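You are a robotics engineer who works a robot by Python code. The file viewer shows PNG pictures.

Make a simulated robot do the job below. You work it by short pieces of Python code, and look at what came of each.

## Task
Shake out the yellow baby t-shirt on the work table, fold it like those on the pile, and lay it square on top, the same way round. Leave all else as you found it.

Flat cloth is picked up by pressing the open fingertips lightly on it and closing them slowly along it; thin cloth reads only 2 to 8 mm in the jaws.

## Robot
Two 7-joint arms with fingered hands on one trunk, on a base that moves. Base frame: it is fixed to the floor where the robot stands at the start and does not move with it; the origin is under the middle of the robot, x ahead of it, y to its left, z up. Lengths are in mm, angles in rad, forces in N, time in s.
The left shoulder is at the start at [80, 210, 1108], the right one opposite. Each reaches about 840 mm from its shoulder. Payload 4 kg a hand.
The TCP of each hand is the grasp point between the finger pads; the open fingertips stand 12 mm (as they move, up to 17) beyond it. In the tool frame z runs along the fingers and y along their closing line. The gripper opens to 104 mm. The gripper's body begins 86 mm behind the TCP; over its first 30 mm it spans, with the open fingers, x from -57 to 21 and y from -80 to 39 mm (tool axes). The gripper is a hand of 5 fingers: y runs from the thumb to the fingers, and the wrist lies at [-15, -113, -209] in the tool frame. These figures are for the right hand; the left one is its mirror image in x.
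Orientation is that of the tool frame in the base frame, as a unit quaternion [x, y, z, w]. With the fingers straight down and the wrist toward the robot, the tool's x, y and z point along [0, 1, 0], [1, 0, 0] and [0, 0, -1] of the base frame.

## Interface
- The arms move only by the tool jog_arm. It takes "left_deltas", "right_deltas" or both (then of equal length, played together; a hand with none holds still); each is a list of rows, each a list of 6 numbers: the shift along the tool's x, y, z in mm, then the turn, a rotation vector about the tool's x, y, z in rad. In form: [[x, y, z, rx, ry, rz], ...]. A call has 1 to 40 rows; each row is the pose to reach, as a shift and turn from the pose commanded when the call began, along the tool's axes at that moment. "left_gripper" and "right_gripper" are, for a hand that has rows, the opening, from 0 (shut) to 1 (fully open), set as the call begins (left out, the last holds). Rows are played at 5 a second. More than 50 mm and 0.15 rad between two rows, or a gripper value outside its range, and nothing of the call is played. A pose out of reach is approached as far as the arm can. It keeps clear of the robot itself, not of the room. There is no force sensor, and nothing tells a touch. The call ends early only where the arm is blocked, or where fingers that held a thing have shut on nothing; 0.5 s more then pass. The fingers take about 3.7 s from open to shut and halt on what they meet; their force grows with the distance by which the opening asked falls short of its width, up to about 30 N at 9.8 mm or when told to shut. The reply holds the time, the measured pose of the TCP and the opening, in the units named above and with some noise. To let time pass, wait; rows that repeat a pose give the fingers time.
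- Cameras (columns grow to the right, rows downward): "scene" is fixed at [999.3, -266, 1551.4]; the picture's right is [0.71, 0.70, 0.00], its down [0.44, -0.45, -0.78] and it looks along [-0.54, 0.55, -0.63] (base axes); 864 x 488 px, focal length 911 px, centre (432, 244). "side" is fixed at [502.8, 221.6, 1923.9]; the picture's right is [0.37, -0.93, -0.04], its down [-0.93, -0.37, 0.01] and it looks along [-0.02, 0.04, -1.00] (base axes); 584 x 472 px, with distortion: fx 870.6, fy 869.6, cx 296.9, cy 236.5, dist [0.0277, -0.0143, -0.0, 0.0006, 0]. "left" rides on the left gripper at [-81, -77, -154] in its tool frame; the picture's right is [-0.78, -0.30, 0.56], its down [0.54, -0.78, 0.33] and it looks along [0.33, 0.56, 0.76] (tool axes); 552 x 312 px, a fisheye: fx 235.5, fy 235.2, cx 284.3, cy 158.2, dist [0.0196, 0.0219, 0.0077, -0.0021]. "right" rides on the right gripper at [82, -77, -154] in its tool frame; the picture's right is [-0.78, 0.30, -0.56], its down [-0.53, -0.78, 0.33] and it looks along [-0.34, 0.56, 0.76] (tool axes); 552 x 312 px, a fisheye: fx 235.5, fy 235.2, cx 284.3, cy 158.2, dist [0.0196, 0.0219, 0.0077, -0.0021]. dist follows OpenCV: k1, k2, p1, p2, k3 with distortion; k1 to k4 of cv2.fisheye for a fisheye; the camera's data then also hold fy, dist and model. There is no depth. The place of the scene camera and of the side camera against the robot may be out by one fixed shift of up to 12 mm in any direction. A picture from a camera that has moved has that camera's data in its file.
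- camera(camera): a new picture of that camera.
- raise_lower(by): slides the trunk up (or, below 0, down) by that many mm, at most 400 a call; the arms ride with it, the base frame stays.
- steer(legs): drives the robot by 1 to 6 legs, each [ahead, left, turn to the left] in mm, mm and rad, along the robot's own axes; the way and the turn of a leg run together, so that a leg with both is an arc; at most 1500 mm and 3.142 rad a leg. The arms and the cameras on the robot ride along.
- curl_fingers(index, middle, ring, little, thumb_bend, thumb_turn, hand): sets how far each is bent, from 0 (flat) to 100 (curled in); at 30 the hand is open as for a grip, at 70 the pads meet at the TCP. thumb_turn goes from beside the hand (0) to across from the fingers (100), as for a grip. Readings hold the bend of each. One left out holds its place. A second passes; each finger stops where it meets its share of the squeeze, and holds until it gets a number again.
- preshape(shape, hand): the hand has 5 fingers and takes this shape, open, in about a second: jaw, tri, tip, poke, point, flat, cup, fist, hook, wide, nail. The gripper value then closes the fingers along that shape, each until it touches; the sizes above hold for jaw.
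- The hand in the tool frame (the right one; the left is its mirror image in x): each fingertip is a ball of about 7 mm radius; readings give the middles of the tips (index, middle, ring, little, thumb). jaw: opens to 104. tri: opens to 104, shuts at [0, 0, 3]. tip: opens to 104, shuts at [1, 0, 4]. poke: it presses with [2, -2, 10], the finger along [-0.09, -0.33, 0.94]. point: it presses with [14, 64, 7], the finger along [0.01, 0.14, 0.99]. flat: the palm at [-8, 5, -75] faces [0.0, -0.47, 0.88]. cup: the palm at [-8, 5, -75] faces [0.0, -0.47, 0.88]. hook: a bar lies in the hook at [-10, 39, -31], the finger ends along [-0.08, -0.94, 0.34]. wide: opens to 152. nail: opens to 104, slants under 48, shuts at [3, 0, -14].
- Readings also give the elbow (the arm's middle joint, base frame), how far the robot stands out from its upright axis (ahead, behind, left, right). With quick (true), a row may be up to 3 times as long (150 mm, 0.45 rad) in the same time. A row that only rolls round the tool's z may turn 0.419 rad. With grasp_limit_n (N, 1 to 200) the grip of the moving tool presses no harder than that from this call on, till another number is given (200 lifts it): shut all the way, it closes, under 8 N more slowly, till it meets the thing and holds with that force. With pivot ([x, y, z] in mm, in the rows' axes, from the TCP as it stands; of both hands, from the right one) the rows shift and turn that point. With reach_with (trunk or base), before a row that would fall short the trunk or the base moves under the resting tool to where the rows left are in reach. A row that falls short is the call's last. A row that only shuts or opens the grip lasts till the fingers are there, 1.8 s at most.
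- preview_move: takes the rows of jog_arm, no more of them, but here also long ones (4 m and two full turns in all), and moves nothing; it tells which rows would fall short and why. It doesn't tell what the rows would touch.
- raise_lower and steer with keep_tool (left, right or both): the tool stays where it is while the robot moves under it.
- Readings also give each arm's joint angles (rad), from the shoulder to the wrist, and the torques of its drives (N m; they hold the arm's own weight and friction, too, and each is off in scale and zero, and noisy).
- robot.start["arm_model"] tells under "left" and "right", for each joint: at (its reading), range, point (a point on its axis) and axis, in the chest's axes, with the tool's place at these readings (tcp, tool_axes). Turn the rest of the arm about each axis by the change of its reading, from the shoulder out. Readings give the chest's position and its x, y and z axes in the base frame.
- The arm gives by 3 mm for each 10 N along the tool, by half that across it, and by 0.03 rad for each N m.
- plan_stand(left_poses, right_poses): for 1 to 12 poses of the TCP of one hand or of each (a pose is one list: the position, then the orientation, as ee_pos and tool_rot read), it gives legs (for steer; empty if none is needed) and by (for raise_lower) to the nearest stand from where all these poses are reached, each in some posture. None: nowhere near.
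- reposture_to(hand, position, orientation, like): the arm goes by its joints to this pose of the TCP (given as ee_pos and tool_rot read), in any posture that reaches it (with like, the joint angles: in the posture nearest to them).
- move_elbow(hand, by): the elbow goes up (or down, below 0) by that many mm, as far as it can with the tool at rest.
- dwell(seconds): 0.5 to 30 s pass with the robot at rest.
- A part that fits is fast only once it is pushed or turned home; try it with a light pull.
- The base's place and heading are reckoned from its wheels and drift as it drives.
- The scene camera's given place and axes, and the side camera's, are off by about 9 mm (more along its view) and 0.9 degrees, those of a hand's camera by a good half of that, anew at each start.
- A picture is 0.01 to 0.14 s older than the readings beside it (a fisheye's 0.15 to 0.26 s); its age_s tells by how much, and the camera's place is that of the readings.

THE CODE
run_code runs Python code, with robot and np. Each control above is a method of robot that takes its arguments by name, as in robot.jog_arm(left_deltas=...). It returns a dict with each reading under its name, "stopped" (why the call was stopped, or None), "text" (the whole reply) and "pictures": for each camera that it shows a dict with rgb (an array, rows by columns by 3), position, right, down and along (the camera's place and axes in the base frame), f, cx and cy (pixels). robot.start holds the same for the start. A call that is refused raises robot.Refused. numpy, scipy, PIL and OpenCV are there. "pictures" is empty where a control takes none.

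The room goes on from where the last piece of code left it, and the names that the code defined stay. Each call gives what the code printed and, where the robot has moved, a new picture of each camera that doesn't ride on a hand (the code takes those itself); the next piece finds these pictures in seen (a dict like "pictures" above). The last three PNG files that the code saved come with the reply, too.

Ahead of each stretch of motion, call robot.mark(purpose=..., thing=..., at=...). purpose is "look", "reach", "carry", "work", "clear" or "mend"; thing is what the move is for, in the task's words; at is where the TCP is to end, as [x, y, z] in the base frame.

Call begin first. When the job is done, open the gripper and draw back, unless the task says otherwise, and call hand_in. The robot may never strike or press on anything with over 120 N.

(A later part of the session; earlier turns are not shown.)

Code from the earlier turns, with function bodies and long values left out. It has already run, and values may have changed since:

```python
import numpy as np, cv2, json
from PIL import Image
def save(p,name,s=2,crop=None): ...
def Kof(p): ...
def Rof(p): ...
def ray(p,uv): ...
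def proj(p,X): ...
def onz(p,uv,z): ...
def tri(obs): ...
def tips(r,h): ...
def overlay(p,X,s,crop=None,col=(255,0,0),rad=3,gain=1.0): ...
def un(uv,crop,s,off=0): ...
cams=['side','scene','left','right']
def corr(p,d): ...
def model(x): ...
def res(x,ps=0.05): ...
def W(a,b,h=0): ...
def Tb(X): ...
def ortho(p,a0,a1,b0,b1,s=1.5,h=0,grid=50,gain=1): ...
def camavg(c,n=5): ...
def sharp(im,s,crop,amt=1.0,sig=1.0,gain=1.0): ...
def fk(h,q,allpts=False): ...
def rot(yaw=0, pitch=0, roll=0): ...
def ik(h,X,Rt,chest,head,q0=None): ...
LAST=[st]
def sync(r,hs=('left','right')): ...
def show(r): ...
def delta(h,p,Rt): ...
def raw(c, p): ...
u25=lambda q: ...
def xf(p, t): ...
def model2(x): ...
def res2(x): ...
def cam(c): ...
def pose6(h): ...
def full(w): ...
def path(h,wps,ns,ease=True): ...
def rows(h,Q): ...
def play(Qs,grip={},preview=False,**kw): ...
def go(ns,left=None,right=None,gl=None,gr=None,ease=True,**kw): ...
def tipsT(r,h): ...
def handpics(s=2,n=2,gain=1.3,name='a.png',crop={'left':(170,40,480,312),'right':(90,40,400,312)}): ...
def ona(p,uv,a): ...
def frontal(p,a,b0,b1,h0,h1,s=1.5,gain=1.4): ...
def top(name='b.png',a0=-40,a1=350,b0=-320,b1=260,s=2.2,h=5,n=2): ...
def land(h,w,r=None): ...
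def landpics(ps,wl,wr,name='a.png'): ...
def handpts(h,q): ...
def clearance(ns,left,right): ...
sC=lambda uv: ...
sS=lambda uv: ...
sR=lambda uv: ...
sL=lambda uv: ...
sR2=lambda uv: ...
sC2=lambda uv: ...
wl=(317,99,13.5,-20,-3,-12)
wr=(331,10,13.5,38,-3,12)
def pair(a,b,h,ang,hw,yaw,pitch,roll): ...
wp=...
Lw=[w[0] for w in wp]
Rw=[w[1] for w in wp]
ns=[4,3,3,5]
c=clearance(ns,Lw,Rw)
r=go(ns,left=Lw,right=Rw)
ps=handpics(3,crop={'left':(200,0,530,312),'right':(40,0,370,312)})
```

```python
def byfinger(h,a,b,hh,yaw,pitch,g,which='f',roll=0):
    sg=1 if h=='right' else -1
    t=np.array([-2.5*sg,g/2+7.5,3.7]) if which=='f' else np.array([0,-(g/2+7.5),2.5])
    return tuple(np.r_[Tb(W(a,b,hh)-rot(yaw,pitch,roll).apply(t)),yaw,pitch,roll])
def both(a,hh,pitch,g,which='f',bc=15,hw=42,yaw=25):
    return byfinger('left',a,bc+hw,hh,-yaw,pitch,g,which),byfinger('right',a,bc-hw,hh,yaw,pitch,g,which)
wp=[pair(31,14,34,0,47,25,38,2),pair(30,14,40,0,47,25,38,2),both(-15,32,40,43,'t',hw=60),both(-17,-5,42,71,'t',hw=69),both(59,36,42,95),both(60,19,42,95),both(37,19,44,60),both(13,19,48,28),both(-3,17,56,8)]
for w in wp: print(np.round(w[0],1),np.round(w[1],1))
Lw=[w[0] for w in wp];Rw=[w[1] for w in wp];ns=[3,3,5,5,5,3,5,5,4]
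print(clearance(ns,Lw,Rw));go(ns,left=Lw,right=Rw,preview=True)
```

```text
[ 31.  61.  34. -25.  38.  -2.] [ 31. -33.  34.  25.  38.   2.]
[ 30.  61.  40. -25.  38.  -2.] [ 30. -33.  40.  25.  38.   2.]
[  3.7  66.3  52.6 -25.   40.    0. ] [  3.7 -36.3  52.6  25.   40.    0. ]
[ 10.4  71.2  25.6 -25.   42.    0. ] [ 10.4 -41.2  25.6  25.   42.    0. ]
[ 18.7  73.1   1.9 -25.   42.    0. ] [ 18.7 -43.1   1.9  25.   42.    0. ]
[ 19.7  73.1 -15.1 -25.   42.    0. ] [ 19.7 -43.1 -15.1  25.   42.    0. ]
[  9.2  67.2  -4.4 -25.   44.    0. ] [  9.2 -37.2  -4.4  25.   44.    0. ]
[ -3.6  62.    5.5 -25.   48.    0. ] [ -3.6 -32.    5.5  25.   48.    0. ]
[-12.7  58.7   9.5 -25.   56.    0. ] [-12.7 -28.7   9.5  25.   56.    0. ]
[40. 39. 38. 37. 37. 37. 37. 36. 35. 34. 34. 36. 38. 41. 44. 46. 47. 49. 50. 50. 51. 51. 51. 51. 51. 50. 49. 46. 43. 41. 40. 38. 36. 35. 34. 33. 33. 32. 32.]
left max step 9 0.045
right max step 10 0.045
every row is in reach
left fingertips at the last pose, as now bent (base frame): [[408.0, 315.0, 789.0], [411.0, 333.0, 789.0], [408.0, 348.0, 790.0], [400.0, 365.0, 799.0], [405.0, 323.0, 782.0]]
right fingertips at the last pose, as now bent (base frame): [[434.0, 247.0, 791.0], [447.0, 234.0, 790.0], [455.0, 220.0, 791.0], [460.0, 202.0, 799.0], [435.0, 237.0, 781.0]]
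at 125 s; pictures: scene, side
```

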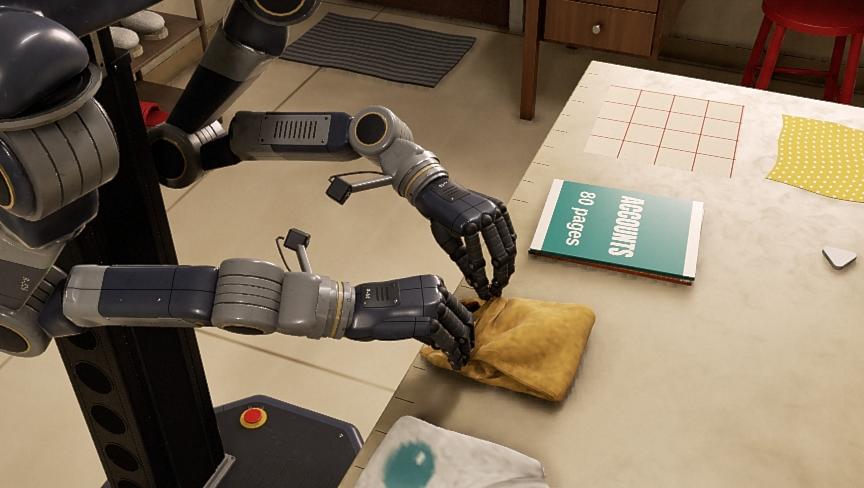

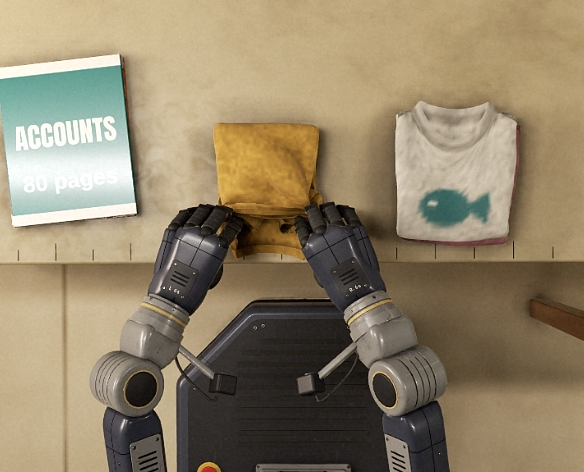

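```python
robot.mark(purpose='work',thing='yellow baby t-shirt, fold it in half',at=W(31,61,34).tolist())
r=go([3],left=Lw[:1],right=Rw[:1])
robot.mark(purpose='reach',thing='yellow baby t-shirt, open end of the folded shirt',at=W(20,73,-15).tolist())
w3=both(-17,22,42,71,'t',hw=69)
r=go([3,5,5],left=Lw[1:3]+[w3[0]],right=Rw[1:3]+[w3[1]],gl=95,gr=95)
ps=handpics(3,crop={'left':(200,0,530,312),'right':(40,0,370,312)})
S1=top(b0=-320,b1=160,a0=-80,a1=260,s=3,h=15)
for h in('left','right'): print(tipsT(r,h)[[0,1,2,4]])
```

```text
t 126.5 stopped None chest [109.0, 140.3, 1108.0]
left [32.3 61.8 33.2] ypr [-25.3  37.6  -2.1] gap 0.0 elbow [-452.1  152.4   90.8] q [0.33, -0.6, -0.34, 2.21, 0.81, -0.63, -1.03]
right [ 30.2 -33.   33.6] ypr [25.3 37.6  1.6] gap 0.0 elbow [-452.  -191.7   85.8] q [0.17, -0.58, -0.42, 2.19, 0.46, -0.45, -0.68]
t 129.6 stopped None chest [108.7, 140.0, 1109.2]
left [11.2 71.1 52.5] ypr [-25.5  41.9   0.1] gap 94.8 elbow [-485.4  171.7  115.8] q [0.18, -0.72, -0.22, 2.27, 1.04, -0.5, -1.23]
right [  9.7 -41.2  53.2] ypr [25.2 42.  -0.5] gap 94.5 elbow [-479.6 -218.6  108.8] q [0.01, -0.69, -0.33, 2.25, 0.5, -0.28, -0.73]
[[ 47.3  47.1  84.3]
 [ 55.3  62.1  86.7]
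 [ 59.4  78.8  89.1]
 [-25.2  88.1  12.4]]
[[ 44.  -18.2  82.8]
 [ 54.5 -32.9  86.6]
 [ 58.8 -49.4  90.6]
 [-24.8 -57.   13.8]]
at 130 s; pictures: scene, side, a.png, b.png
```

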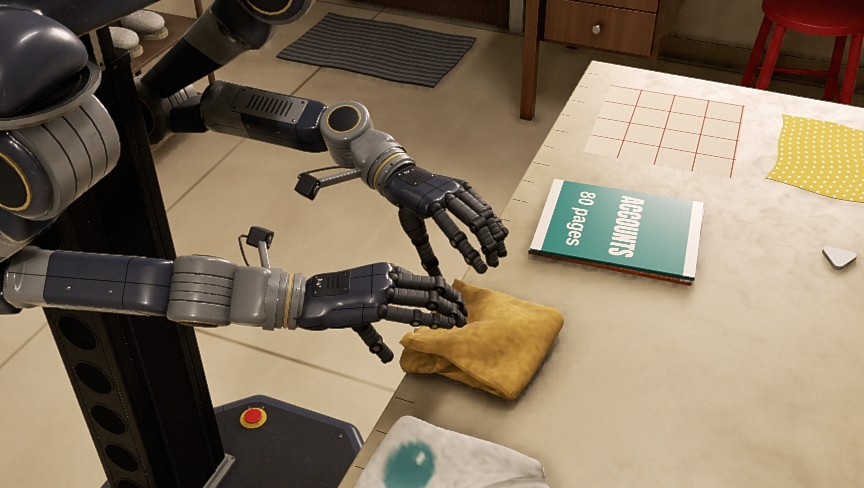

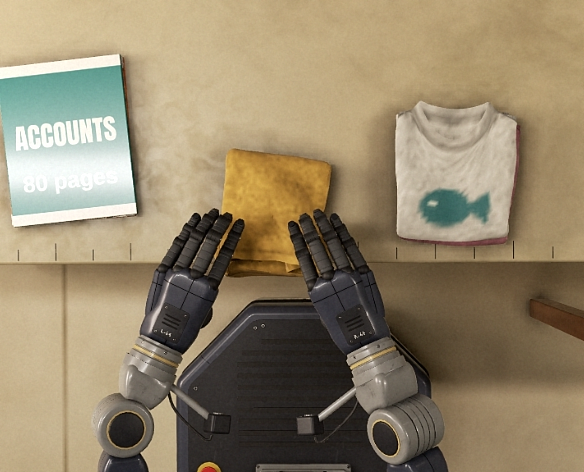

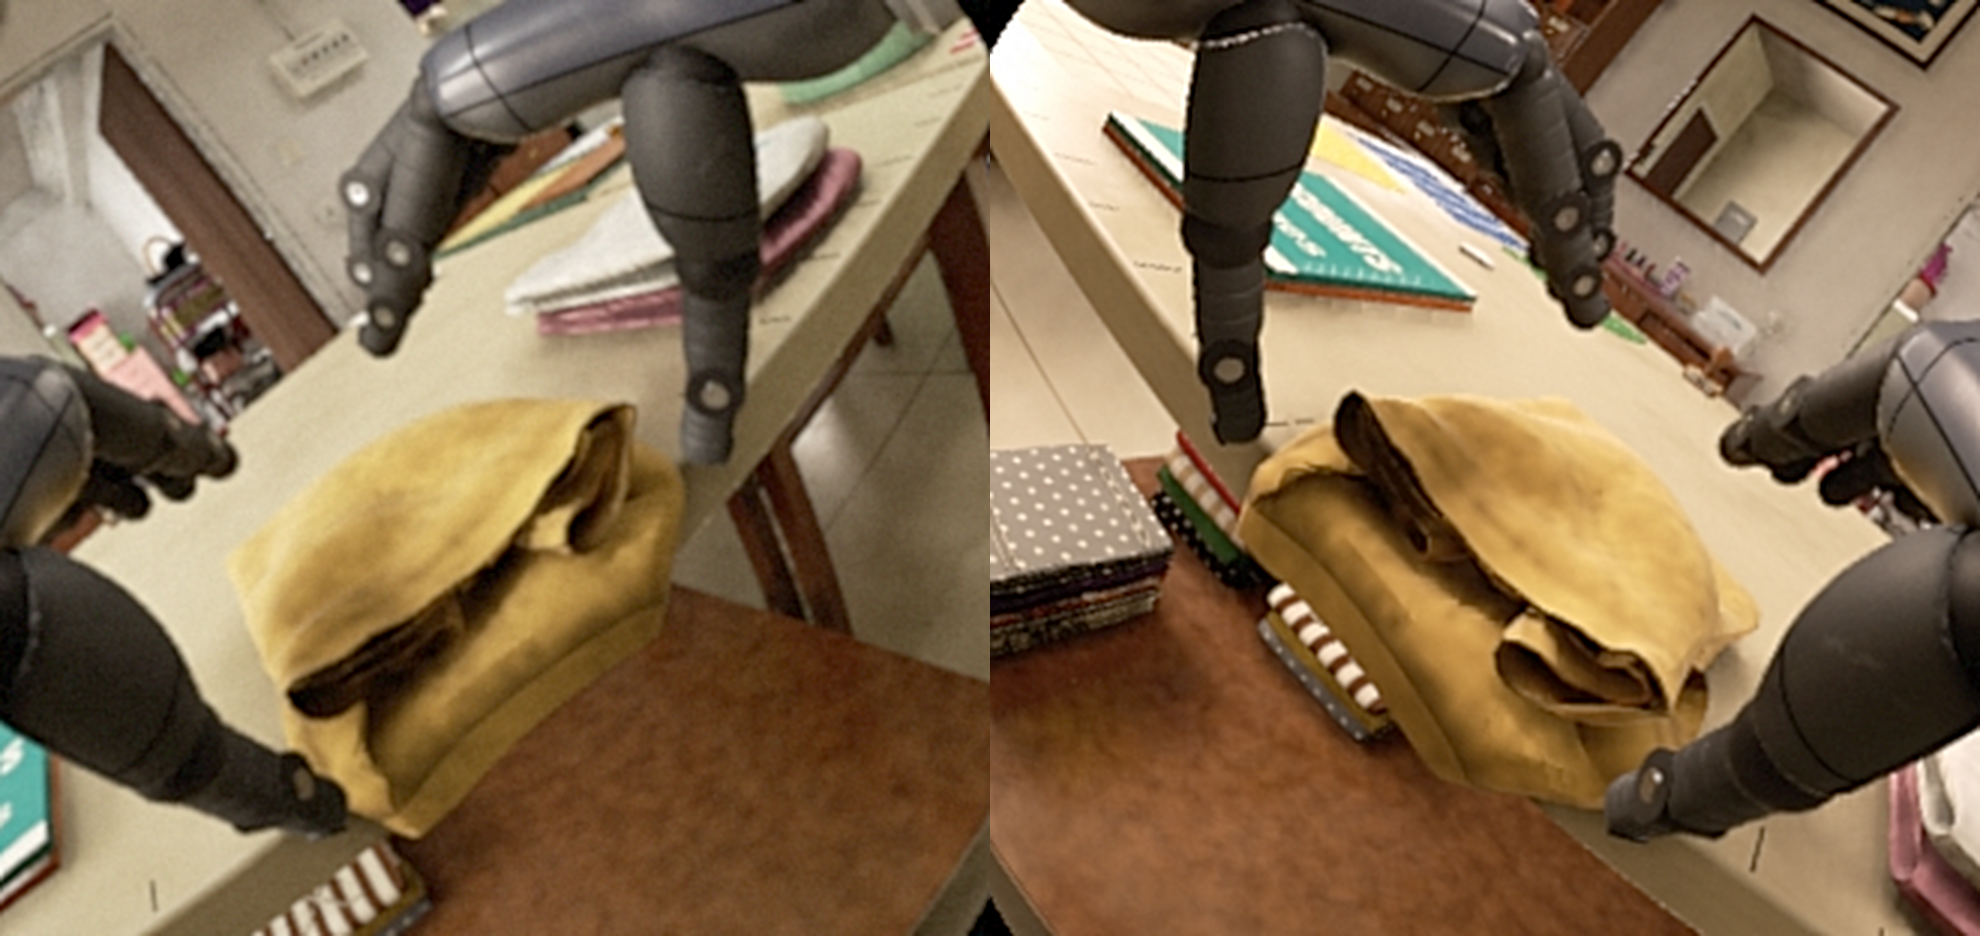

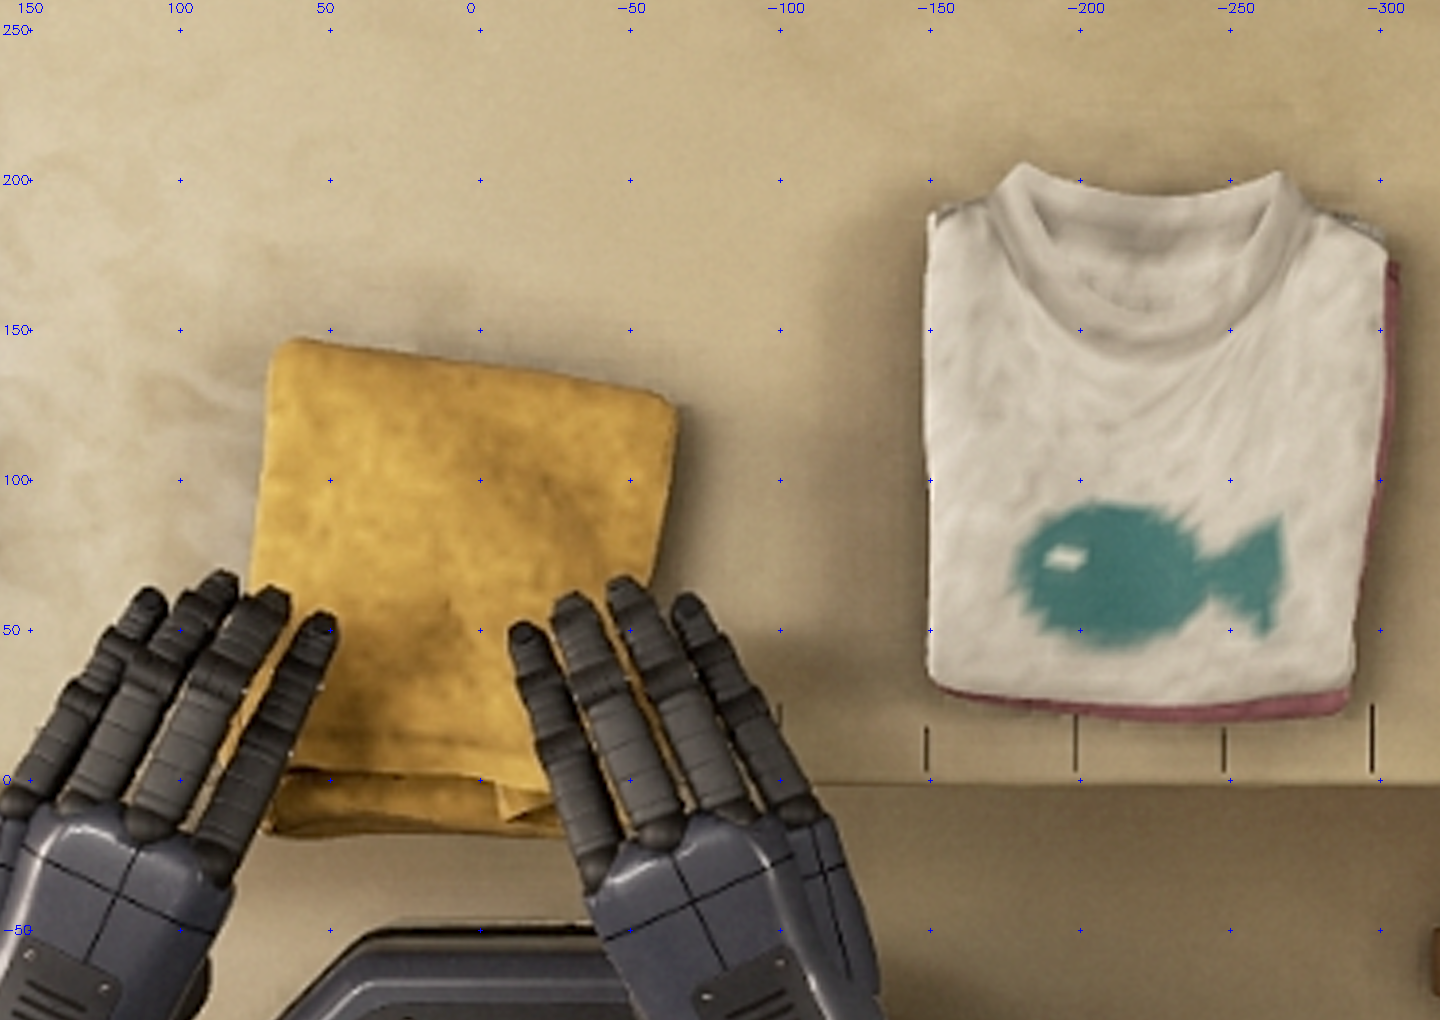

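```python
Q={c:camavg(c,4) for c in cams}
fL=lambda uv:un(uv,(200,0),3); fR=lambda uv:un(uv,(40,0),3,990)
for n,(ul,ur) in {'collar tip L':((420,836),(1243,548)),'collar tip R':((662,640),(1465,783)),'collar base L':((394,808),(1245,512)),'collar base R':((668,603),(1510,790)),'hem L':((288,697),(1350,392)),'hem R':((633,405),(1668,712)),'flap R':((575,553),(1497,660))}.items():
    X,e=tri([(Q['left'],fL(ul)),(Q['right'],fR(ur))]);print(n,Tb(X),e)
Image.fromarray(np.hstack([sharp(Q['left'],6,(265,115,440,290),1.1,1.1,1.4),sharp(Q['right'],6,(115,115,290,290),.9,1.1,1.4)])).save('a.png')
Image.fromarray(sharp(Q['scene'],7,(375,260,575,410),.3,1,1.4)).save('b.png')
edge=[W(0,b,0) for b in range(-100,130,10)]+[W(0,b,-25) for b in range(-100,130,10)]
Image.fromarray(np.hstack([overlay(Q['left'],edge,3,(200,0,530,312),gain=1.4),overlay(Q['right'],edge,3,(40,0,370,312),gain=1.4)])).save('c.png')
```

```text
collar tip L [-13.   75.5 -25.9] [0.1, 0.1]
collar tip R [ -8.  -21.1 -36.8] [3.8, 3.8]
collar base L [-19.5  74.9  -8. ] [1.3, 1.3]
collar base R [ -2.9 -32.1 -31.9] [4.2, 4.2]
hem L [ 2.2 77.2 30.5] [0.9, 0.9]
hem R [-13.9 -49.   32.9] [1.2, 1.2]
flap R [-12.6  -8.7  11.3] [0.8, 0.8]
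at 130 s; pictures: b.png, c.png
```

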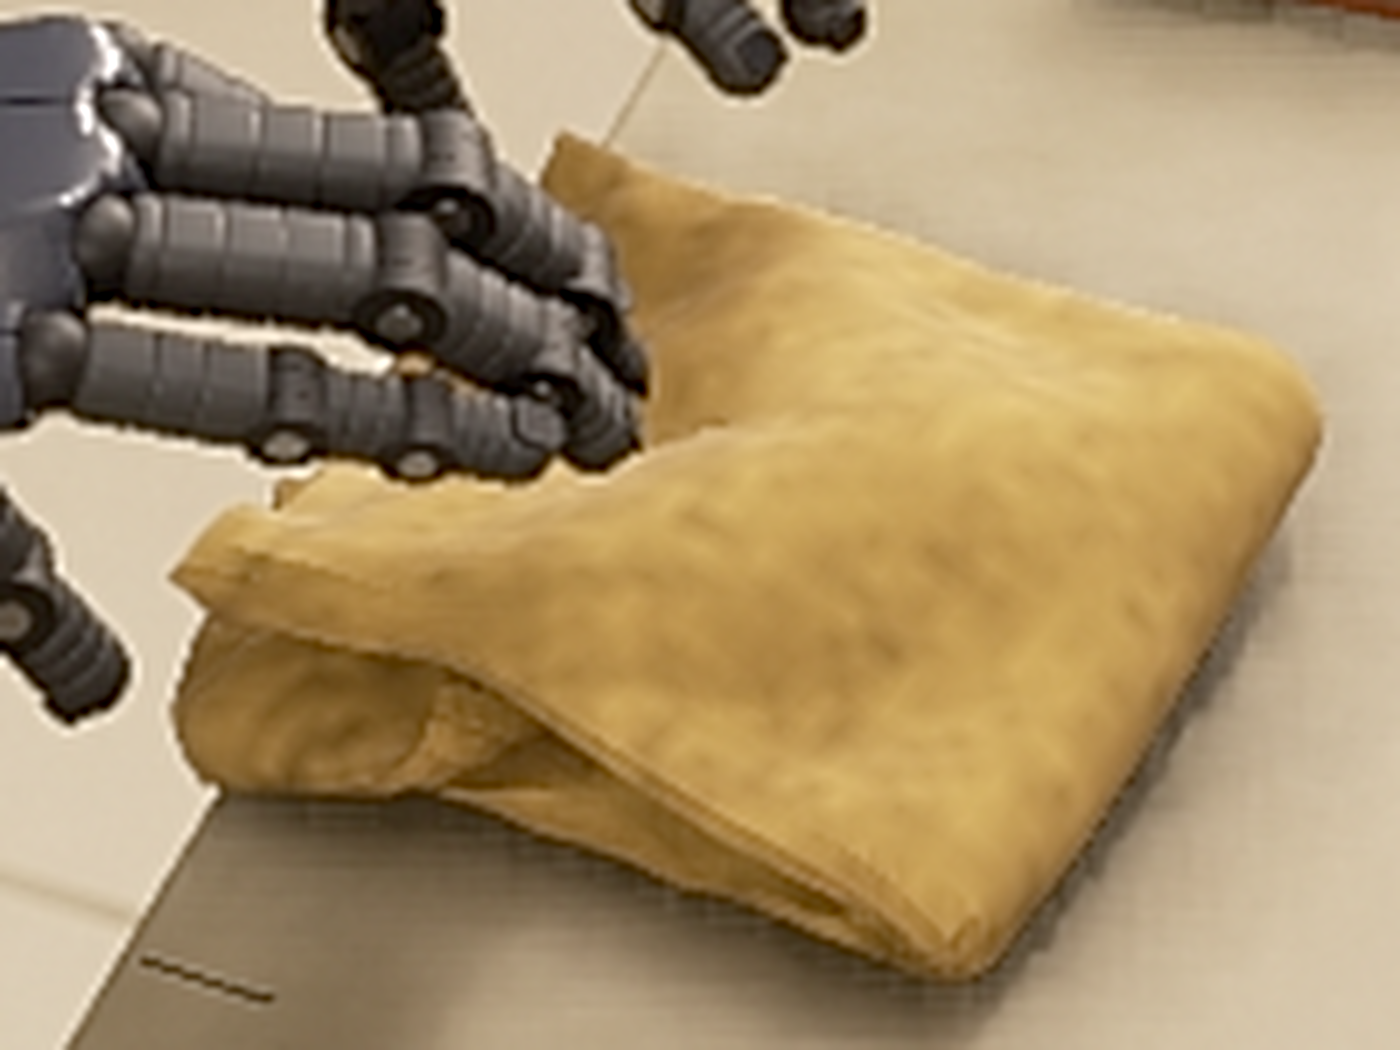

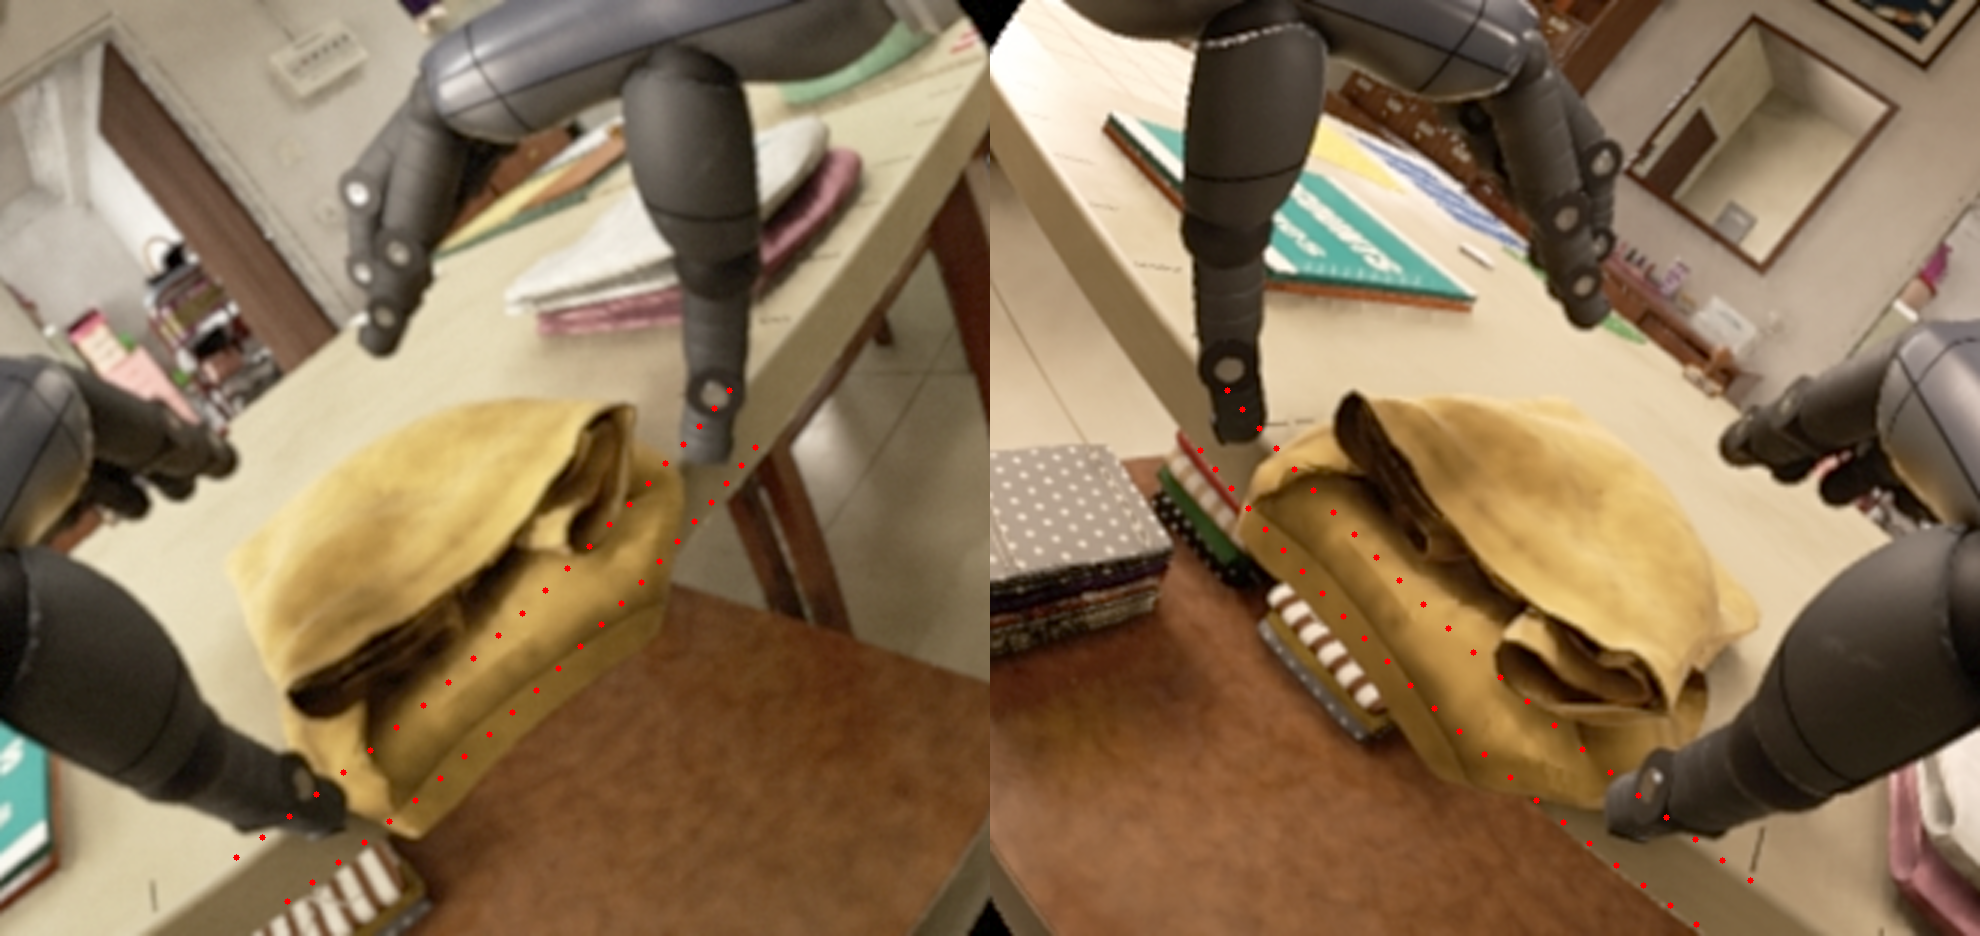

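```python
def two(al,ar,hh,pitch,g,which='f',bl=54,br=-29,yaw=24):
    return byfinger('left',al,bl,hh,-yaw,pitch,g,which),byfinger('right',ar,br,hh,yaw,pitch,g,which)
wpA=[two(-42,-42,-25,56,95,'t',bl=92,br=-60),two(-30,-34,-54,68,95,'t',bl=80,br=-54),two(25,15,51,72,95)]
wpB=[two(25,15,18,72,52)]
wpC=[two(6,6,18,72,52)]
wpD=[two(-5,-5,18,72,8)]
wp=wpA+wpB+wpC+wpD
for w in wp: print(np.round(w[0],1),np.round(w[1],1))
Lw=[w[0] for w in wp];Rw=[w[1] for w in wp];ns=[4,4,4,8,5,8]
print(clearance(ns,Lw,Rw));go(ns,left=Lw,right=Rw,preview=True)
ch=np.array(LAST[0]['chest position'])
for h,w in (('left',Lw[3]),('right',Rw[3])):
    q,e,m=ik(h,W(*w[:3]),rot(*w[3:]),ch,.371,np.array(LAST[0][h+'_joint angles']));print(np.round(q,2).tolist(),round(e,1),round(m,2))
```

```text
[-15.8  80.3  22.  -24.   56.    0. ] [-15.8 -48.3  22.   24.   56.    0. ]
[-13.3  72.6  -2.1 -24.   68.    0. ] [-17.3 -46.6  -2.1  24.   68.    0. ]
[  5.2  60.1  -0.2 -24.   72.    0. ] [ -4.8 -35.1  -0.2  24.   72.    0. ]
[ 11.3  57.4 -12.7 -24.   72.    0. ] [  1.3 -32.4 -12.7  24.   72.    0. ]
[ -7.7  57.4 -12.7 -24.   72.    0. ] [ -7.7 -32.4 -12.7  24.   72.    0. ]
[-12.5  54.6   8.2 -24.   72.    0. ] [-12.5 -29.6   8.2  24.   72.    0. ]
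[47. 52. 58. 63. 66. 66. 64. 60. 57. 51. 43. 36. 32. 31. 29. 29. 28. 27. 27. 27. 26. 26. 26. 26. 26. 26. 26. 25. 24. 23. 22. 21. 21. 20.]
left max step 13 0.073
right max step 12 0.073
every row is in reach
left fingertips at the last pose, as now bent (base frame): [[428.0, 311.0, 838.0], [429.0, 328.0, 840.0], [426.0, 344.0, 841.0], [409.0, 361.0, 846.0], [393.0, 319.0, 735.0]]
right fingertips at the last pose, as now bent (base frame): [[446.0, 257.0, 835.0], [458.0, 246.0, 841.0], [468.0, 231.0, 842.0], [467.0, 209.0, 846.0], [426.0, 228.0, 736.0]]
[0.89, -0.71, -0.31, 1.58, 2.0, -1.32, -2.44] 0.0 0.44
[-0.57, -0.53, -0.09, 1.57, 0.26, 0.9, -0.29] 0.0 0.62
at 130 s; pictures: scene, side
```

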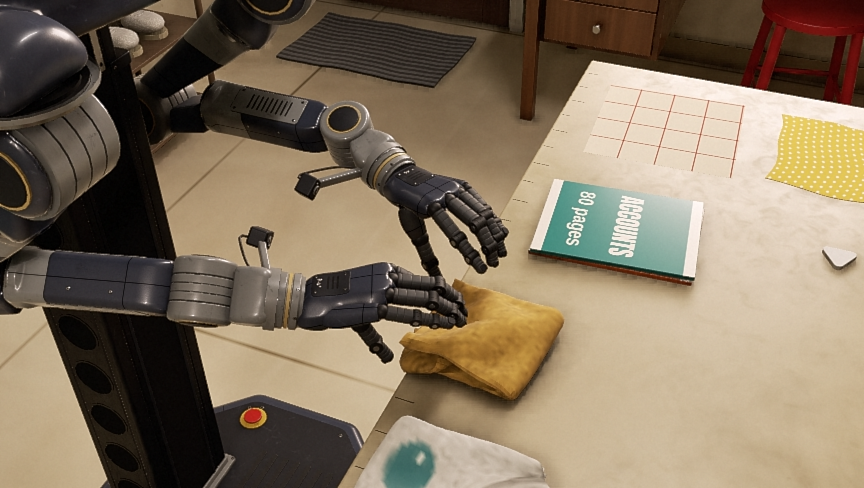

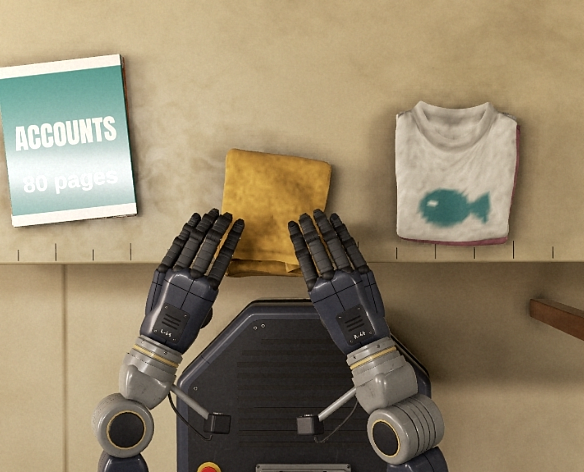

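```python
wpA=[two(-33,-33,-25,56,95,'t',bl=92,br=-60),two(-26,-30,-54,68,95,'t',bl=80,br=-54),two(25,15,51,72,95)]
robot.mark(purpose='reach',thing='yellow baby t-shirt, open end of the folded shirt',at=W(5,60,0).tolist())
r=go([4,4,4],left=[w[0] for w in wpA],right=[w[1] for w in wpA])
for h in('left','right'): print(tipsT(r,h)[[0,1,2,4]])
ps=handpics(3,crop={'left':(200,0,530,312),'right':(40,0,370,312)},gain=1.6)
S1=top(b0=-120,b1=160,a0=-80,a1=200,s=3,h=25)
```

```text
t 132.5 stopped None chest [109.1, 139.8, 1108.0]
left [ 5.9 60.4 -0.5] ypr [-24.   71.9  -0.3] gap 94.8 elbow [-461.   132.3  102.8] q [0.4, -0.67, -0.22, 1.64, 2.36, -1.05, -2.6]
right [ -6.2 -35.    0. ] ypr [24.5 71.5 -0.5] gap 94.5 elbow [-392.  -349.9   86.8] q [-0.85, -0.58, -0.0, 1.64, 0.52, 0.93, -0.48]
[[ 22.8  46.2  48.5]
 [ 29.3  61.8  50.9]
 [ 32.5  78.9  51.3]
 [ -8.6  66.4 -54.6]]
[[ 10.2 -20.7  45.9]
 [ 18.5 -36.5  50.8]
 [ 21.1 -53.7  52.7]
 [-18.8 -40.4 -53. ]]
at 132 s; pictures: scene, side, a.png, b.png
```

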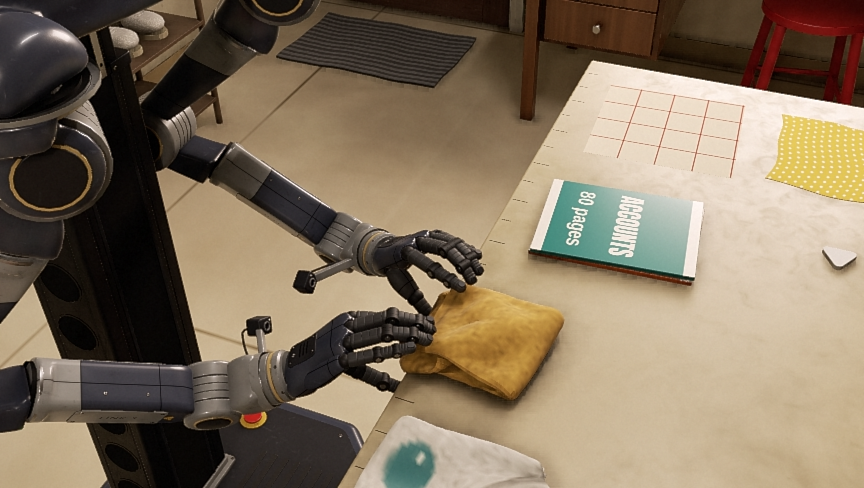

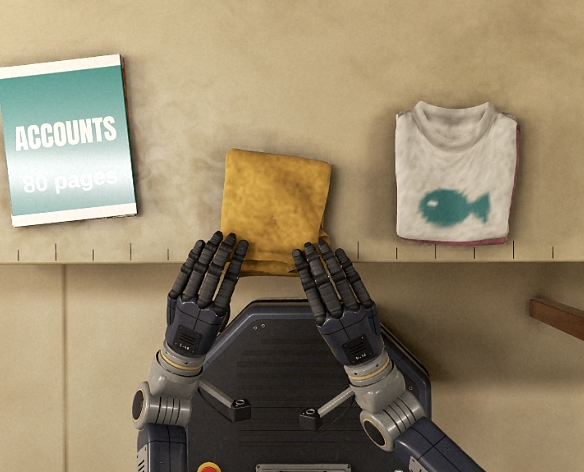

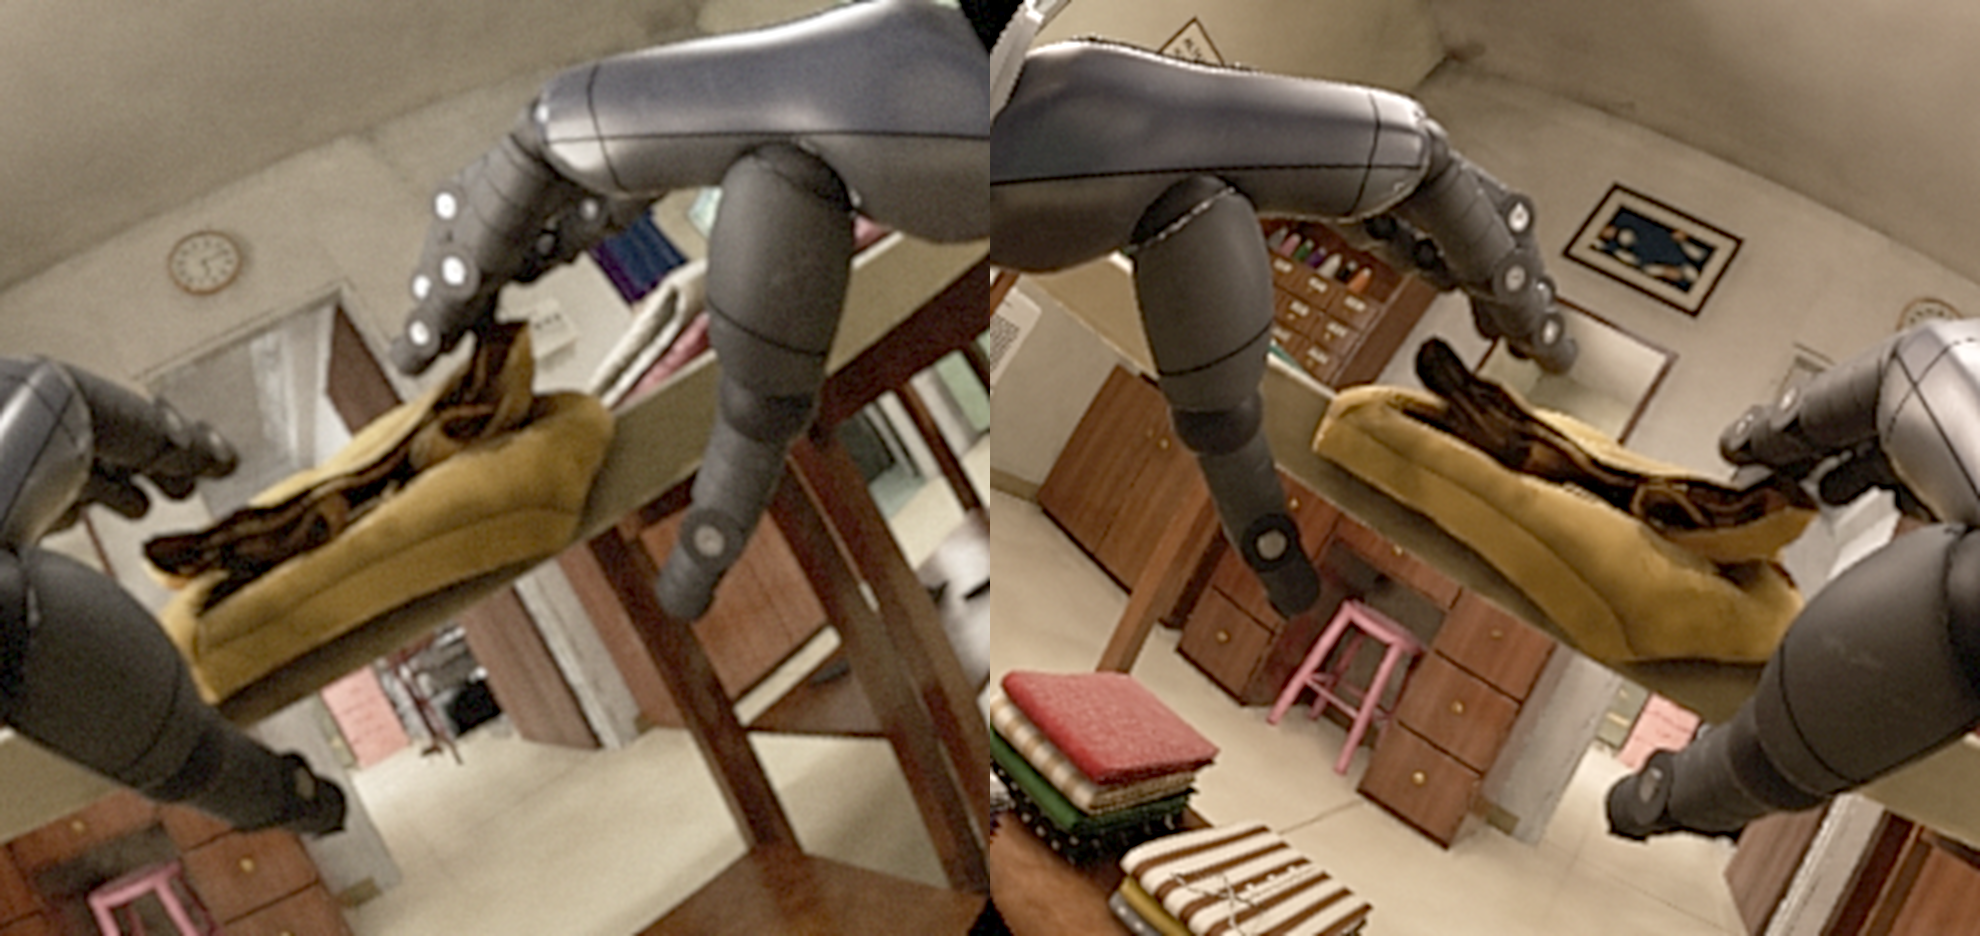

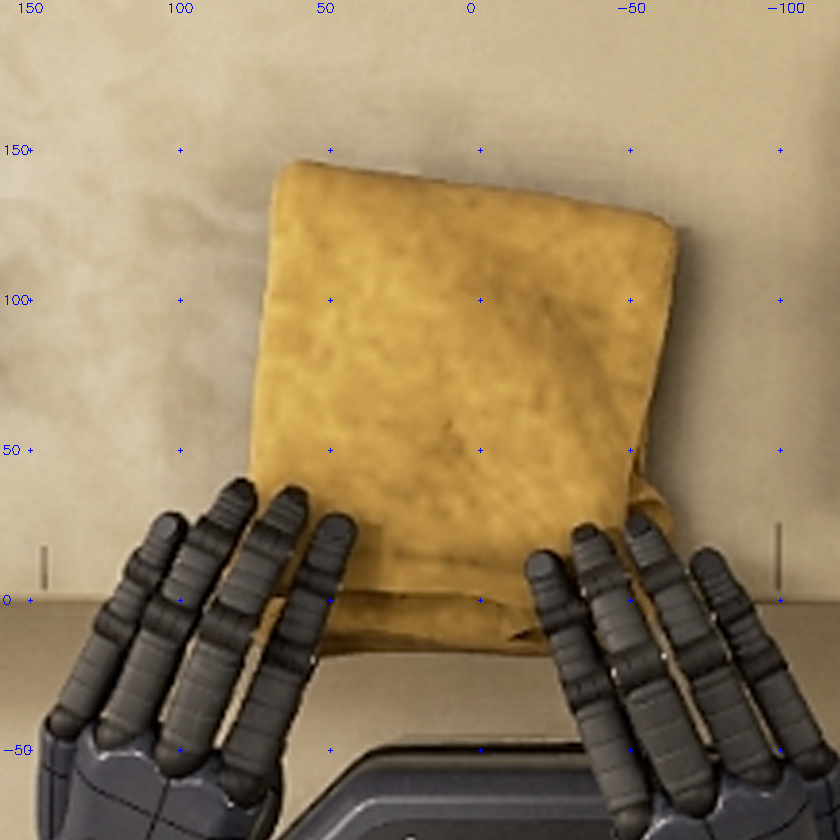

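```python
Q={c:camavg(c,4) for c in ('left','right')}
for n,(ul,ur) in {'collar tip L':((212,702),(1313,447)),'collar tip R':((580,537),(1622,660)),'collar base R':((580,510),(1640,612)),'hem L':((145,548),(1430,340)),'hem R':((527,322),(1815,510))}.items():
    X,e=tri([(Q['left'],fL(ul)),(Q['right'],fR(ur))]);print(n,Tb(X),e)
print('slab bottom',ona(Q['left'],[fL((300,688)),fL((500,572)),fL((650,495))],0),ona(Q['right'],[fR((1400,527)),fR((1520,615)),fR((1680,697))],0))
print('slab top',ona(Q['left'],[fL((660,380)),fL((900,250))],0),ona(Q['right'],[fR((1300,385)),fR((1080,265))],0))
print('right thumb joints',Tb(tri([(Q['left'],fL((690,590))),(Q['right'],fR((1635,805)))])[0]))
Image.fromarray(np.hstack([sharp(Q['left'],5,(235,90,480,290),1.1,1.1,1.7),sharp(Q['right'],5,(85,90,330,290),.9,1.1,1.7)])).save('a.png')
```

```text
collar tip L [-22.   76.2 -17.7] [1.0, 1.0]
collar tip R [-20.5 -22.  -24.7] [2.2, 2.2]
collar base R [-32.  -20.8 -16.3] [5.2, 5.2]
hem L [ 0.2 77.2 29.2] [0.9, 0.9]
hem R [-16.2 -46.7  32.3] [1.0, 1.0]
slab bottom [[ -0.   56.8 -24.9]
 [ -0.   -5.5 -23.7]
 [  0.  -58.4 -27.8]] [[ -0.   51.7 -22. ]
 [  0.    8.9 -25.6]
 [ -0.  -38.7 -24.1]]
slab top [[  -0.   -84.8    0.2]
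 [   0.  -232.9   -6.6]] [[  0.  107.7  -2.4]
 [ -0.  238.  -10. ]]
right thumb joints [-22.2 -40.7 -52.5]
at 132 s; pictures: none, as the robot has not moved
```

```python
robot.mark(purpose='reach',thing='yellow baby t-shirt, open end of the folded shirt',at=W(-11,56,8).tolist())
wB=two(24,13,18,75,41)
r=go([5,5],left=[wB[0]]*2,right=[wB[1]]*2,gl=41,gr=41)
for h in('left','right'): print(tipsT(r,h)[[0,1,2,4]])
ps=handpics(4,crop={'left':(235,60,480,290),'right':(85,60,330,290)},gain=1.7,name='c.png')
wC=two(2.5,2.5,18,75,41)
r=go([5],left=[wC[0]],right=[wC[1]])
for h in('left','right'): print(tipsT(r,h)[[0,1,2,4]])
ps=handpics(4,crop={'left':(235,60,480,290),'right':(85,60,330,290)},gain=1.7)
S1=top(b0=-120,b1=160,a0=-80,a1=200,s=3,h=25)
```

```text
t 134.6 stopped None chest [109.0, 139.8, 1108.2]
left [14.  56.3 -7.9] ypr [-23.8  74.7  -0.5] gap 41.6 elbow [-447.6  133.5   91.8] q [0.43, -0.61, -0.26, 1.55, 2.4, -1.11, -2.65]
right [  0.2 -31.4  -7.6] ypr [24.2 74.5 -0.1] gap 41.3 elbow [-380.2 -341.6   76.8] q [-0.87, -0.52, 0.02, 1.55, 0.49, 1.01, -0.44]
[[ 21.7  46.   16.3]
 [ 29.5  61.6  17.7]
 [ 31.9  77.6  18.8]
 [  9.3  58.3 -36.5]]
[[  8.5 -20.9  17. ]
 [ 15.  -36.7  17.9]
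 [ 18.1 -54.6  19.2]
 [ -4.5 -33.  -36.2]]
t 136.0 stopped None chest [108.9, 139.8, 1108.0]
left [-7.7 56.8 -7.9] ypr [-23.8  74.7  -0.5] gap 40.8 elbow [-462.7  136.1  102.8] q [0.38, -0.66, -0.22, 1.57, 2.43, -1.14, -2.68]
right [-10.  -31.6  -8.1] ypr [24.2 74.5 -0.1] gap 41.3 elbow [-384.4 -344.3   79.8] q [-0.87, -0.54, -0.01, 1.55, 0.5, 1.03, -0.46]
[[ -0.   46.4  16.3]
 [  7.8  62.   17.7]
 [ 10.2  78.   18.8]
 [-12.4  58.7 -36.5]]
[[ -1.7 -21.1  16.5]
 [  4.7 -36.9  17.4]
 [  7.8 -54.9  18.7]
 [-14.8 -33.2 -36.7]]
at 136 s; pictures: scene, side, c.png, a.png, b.png
```

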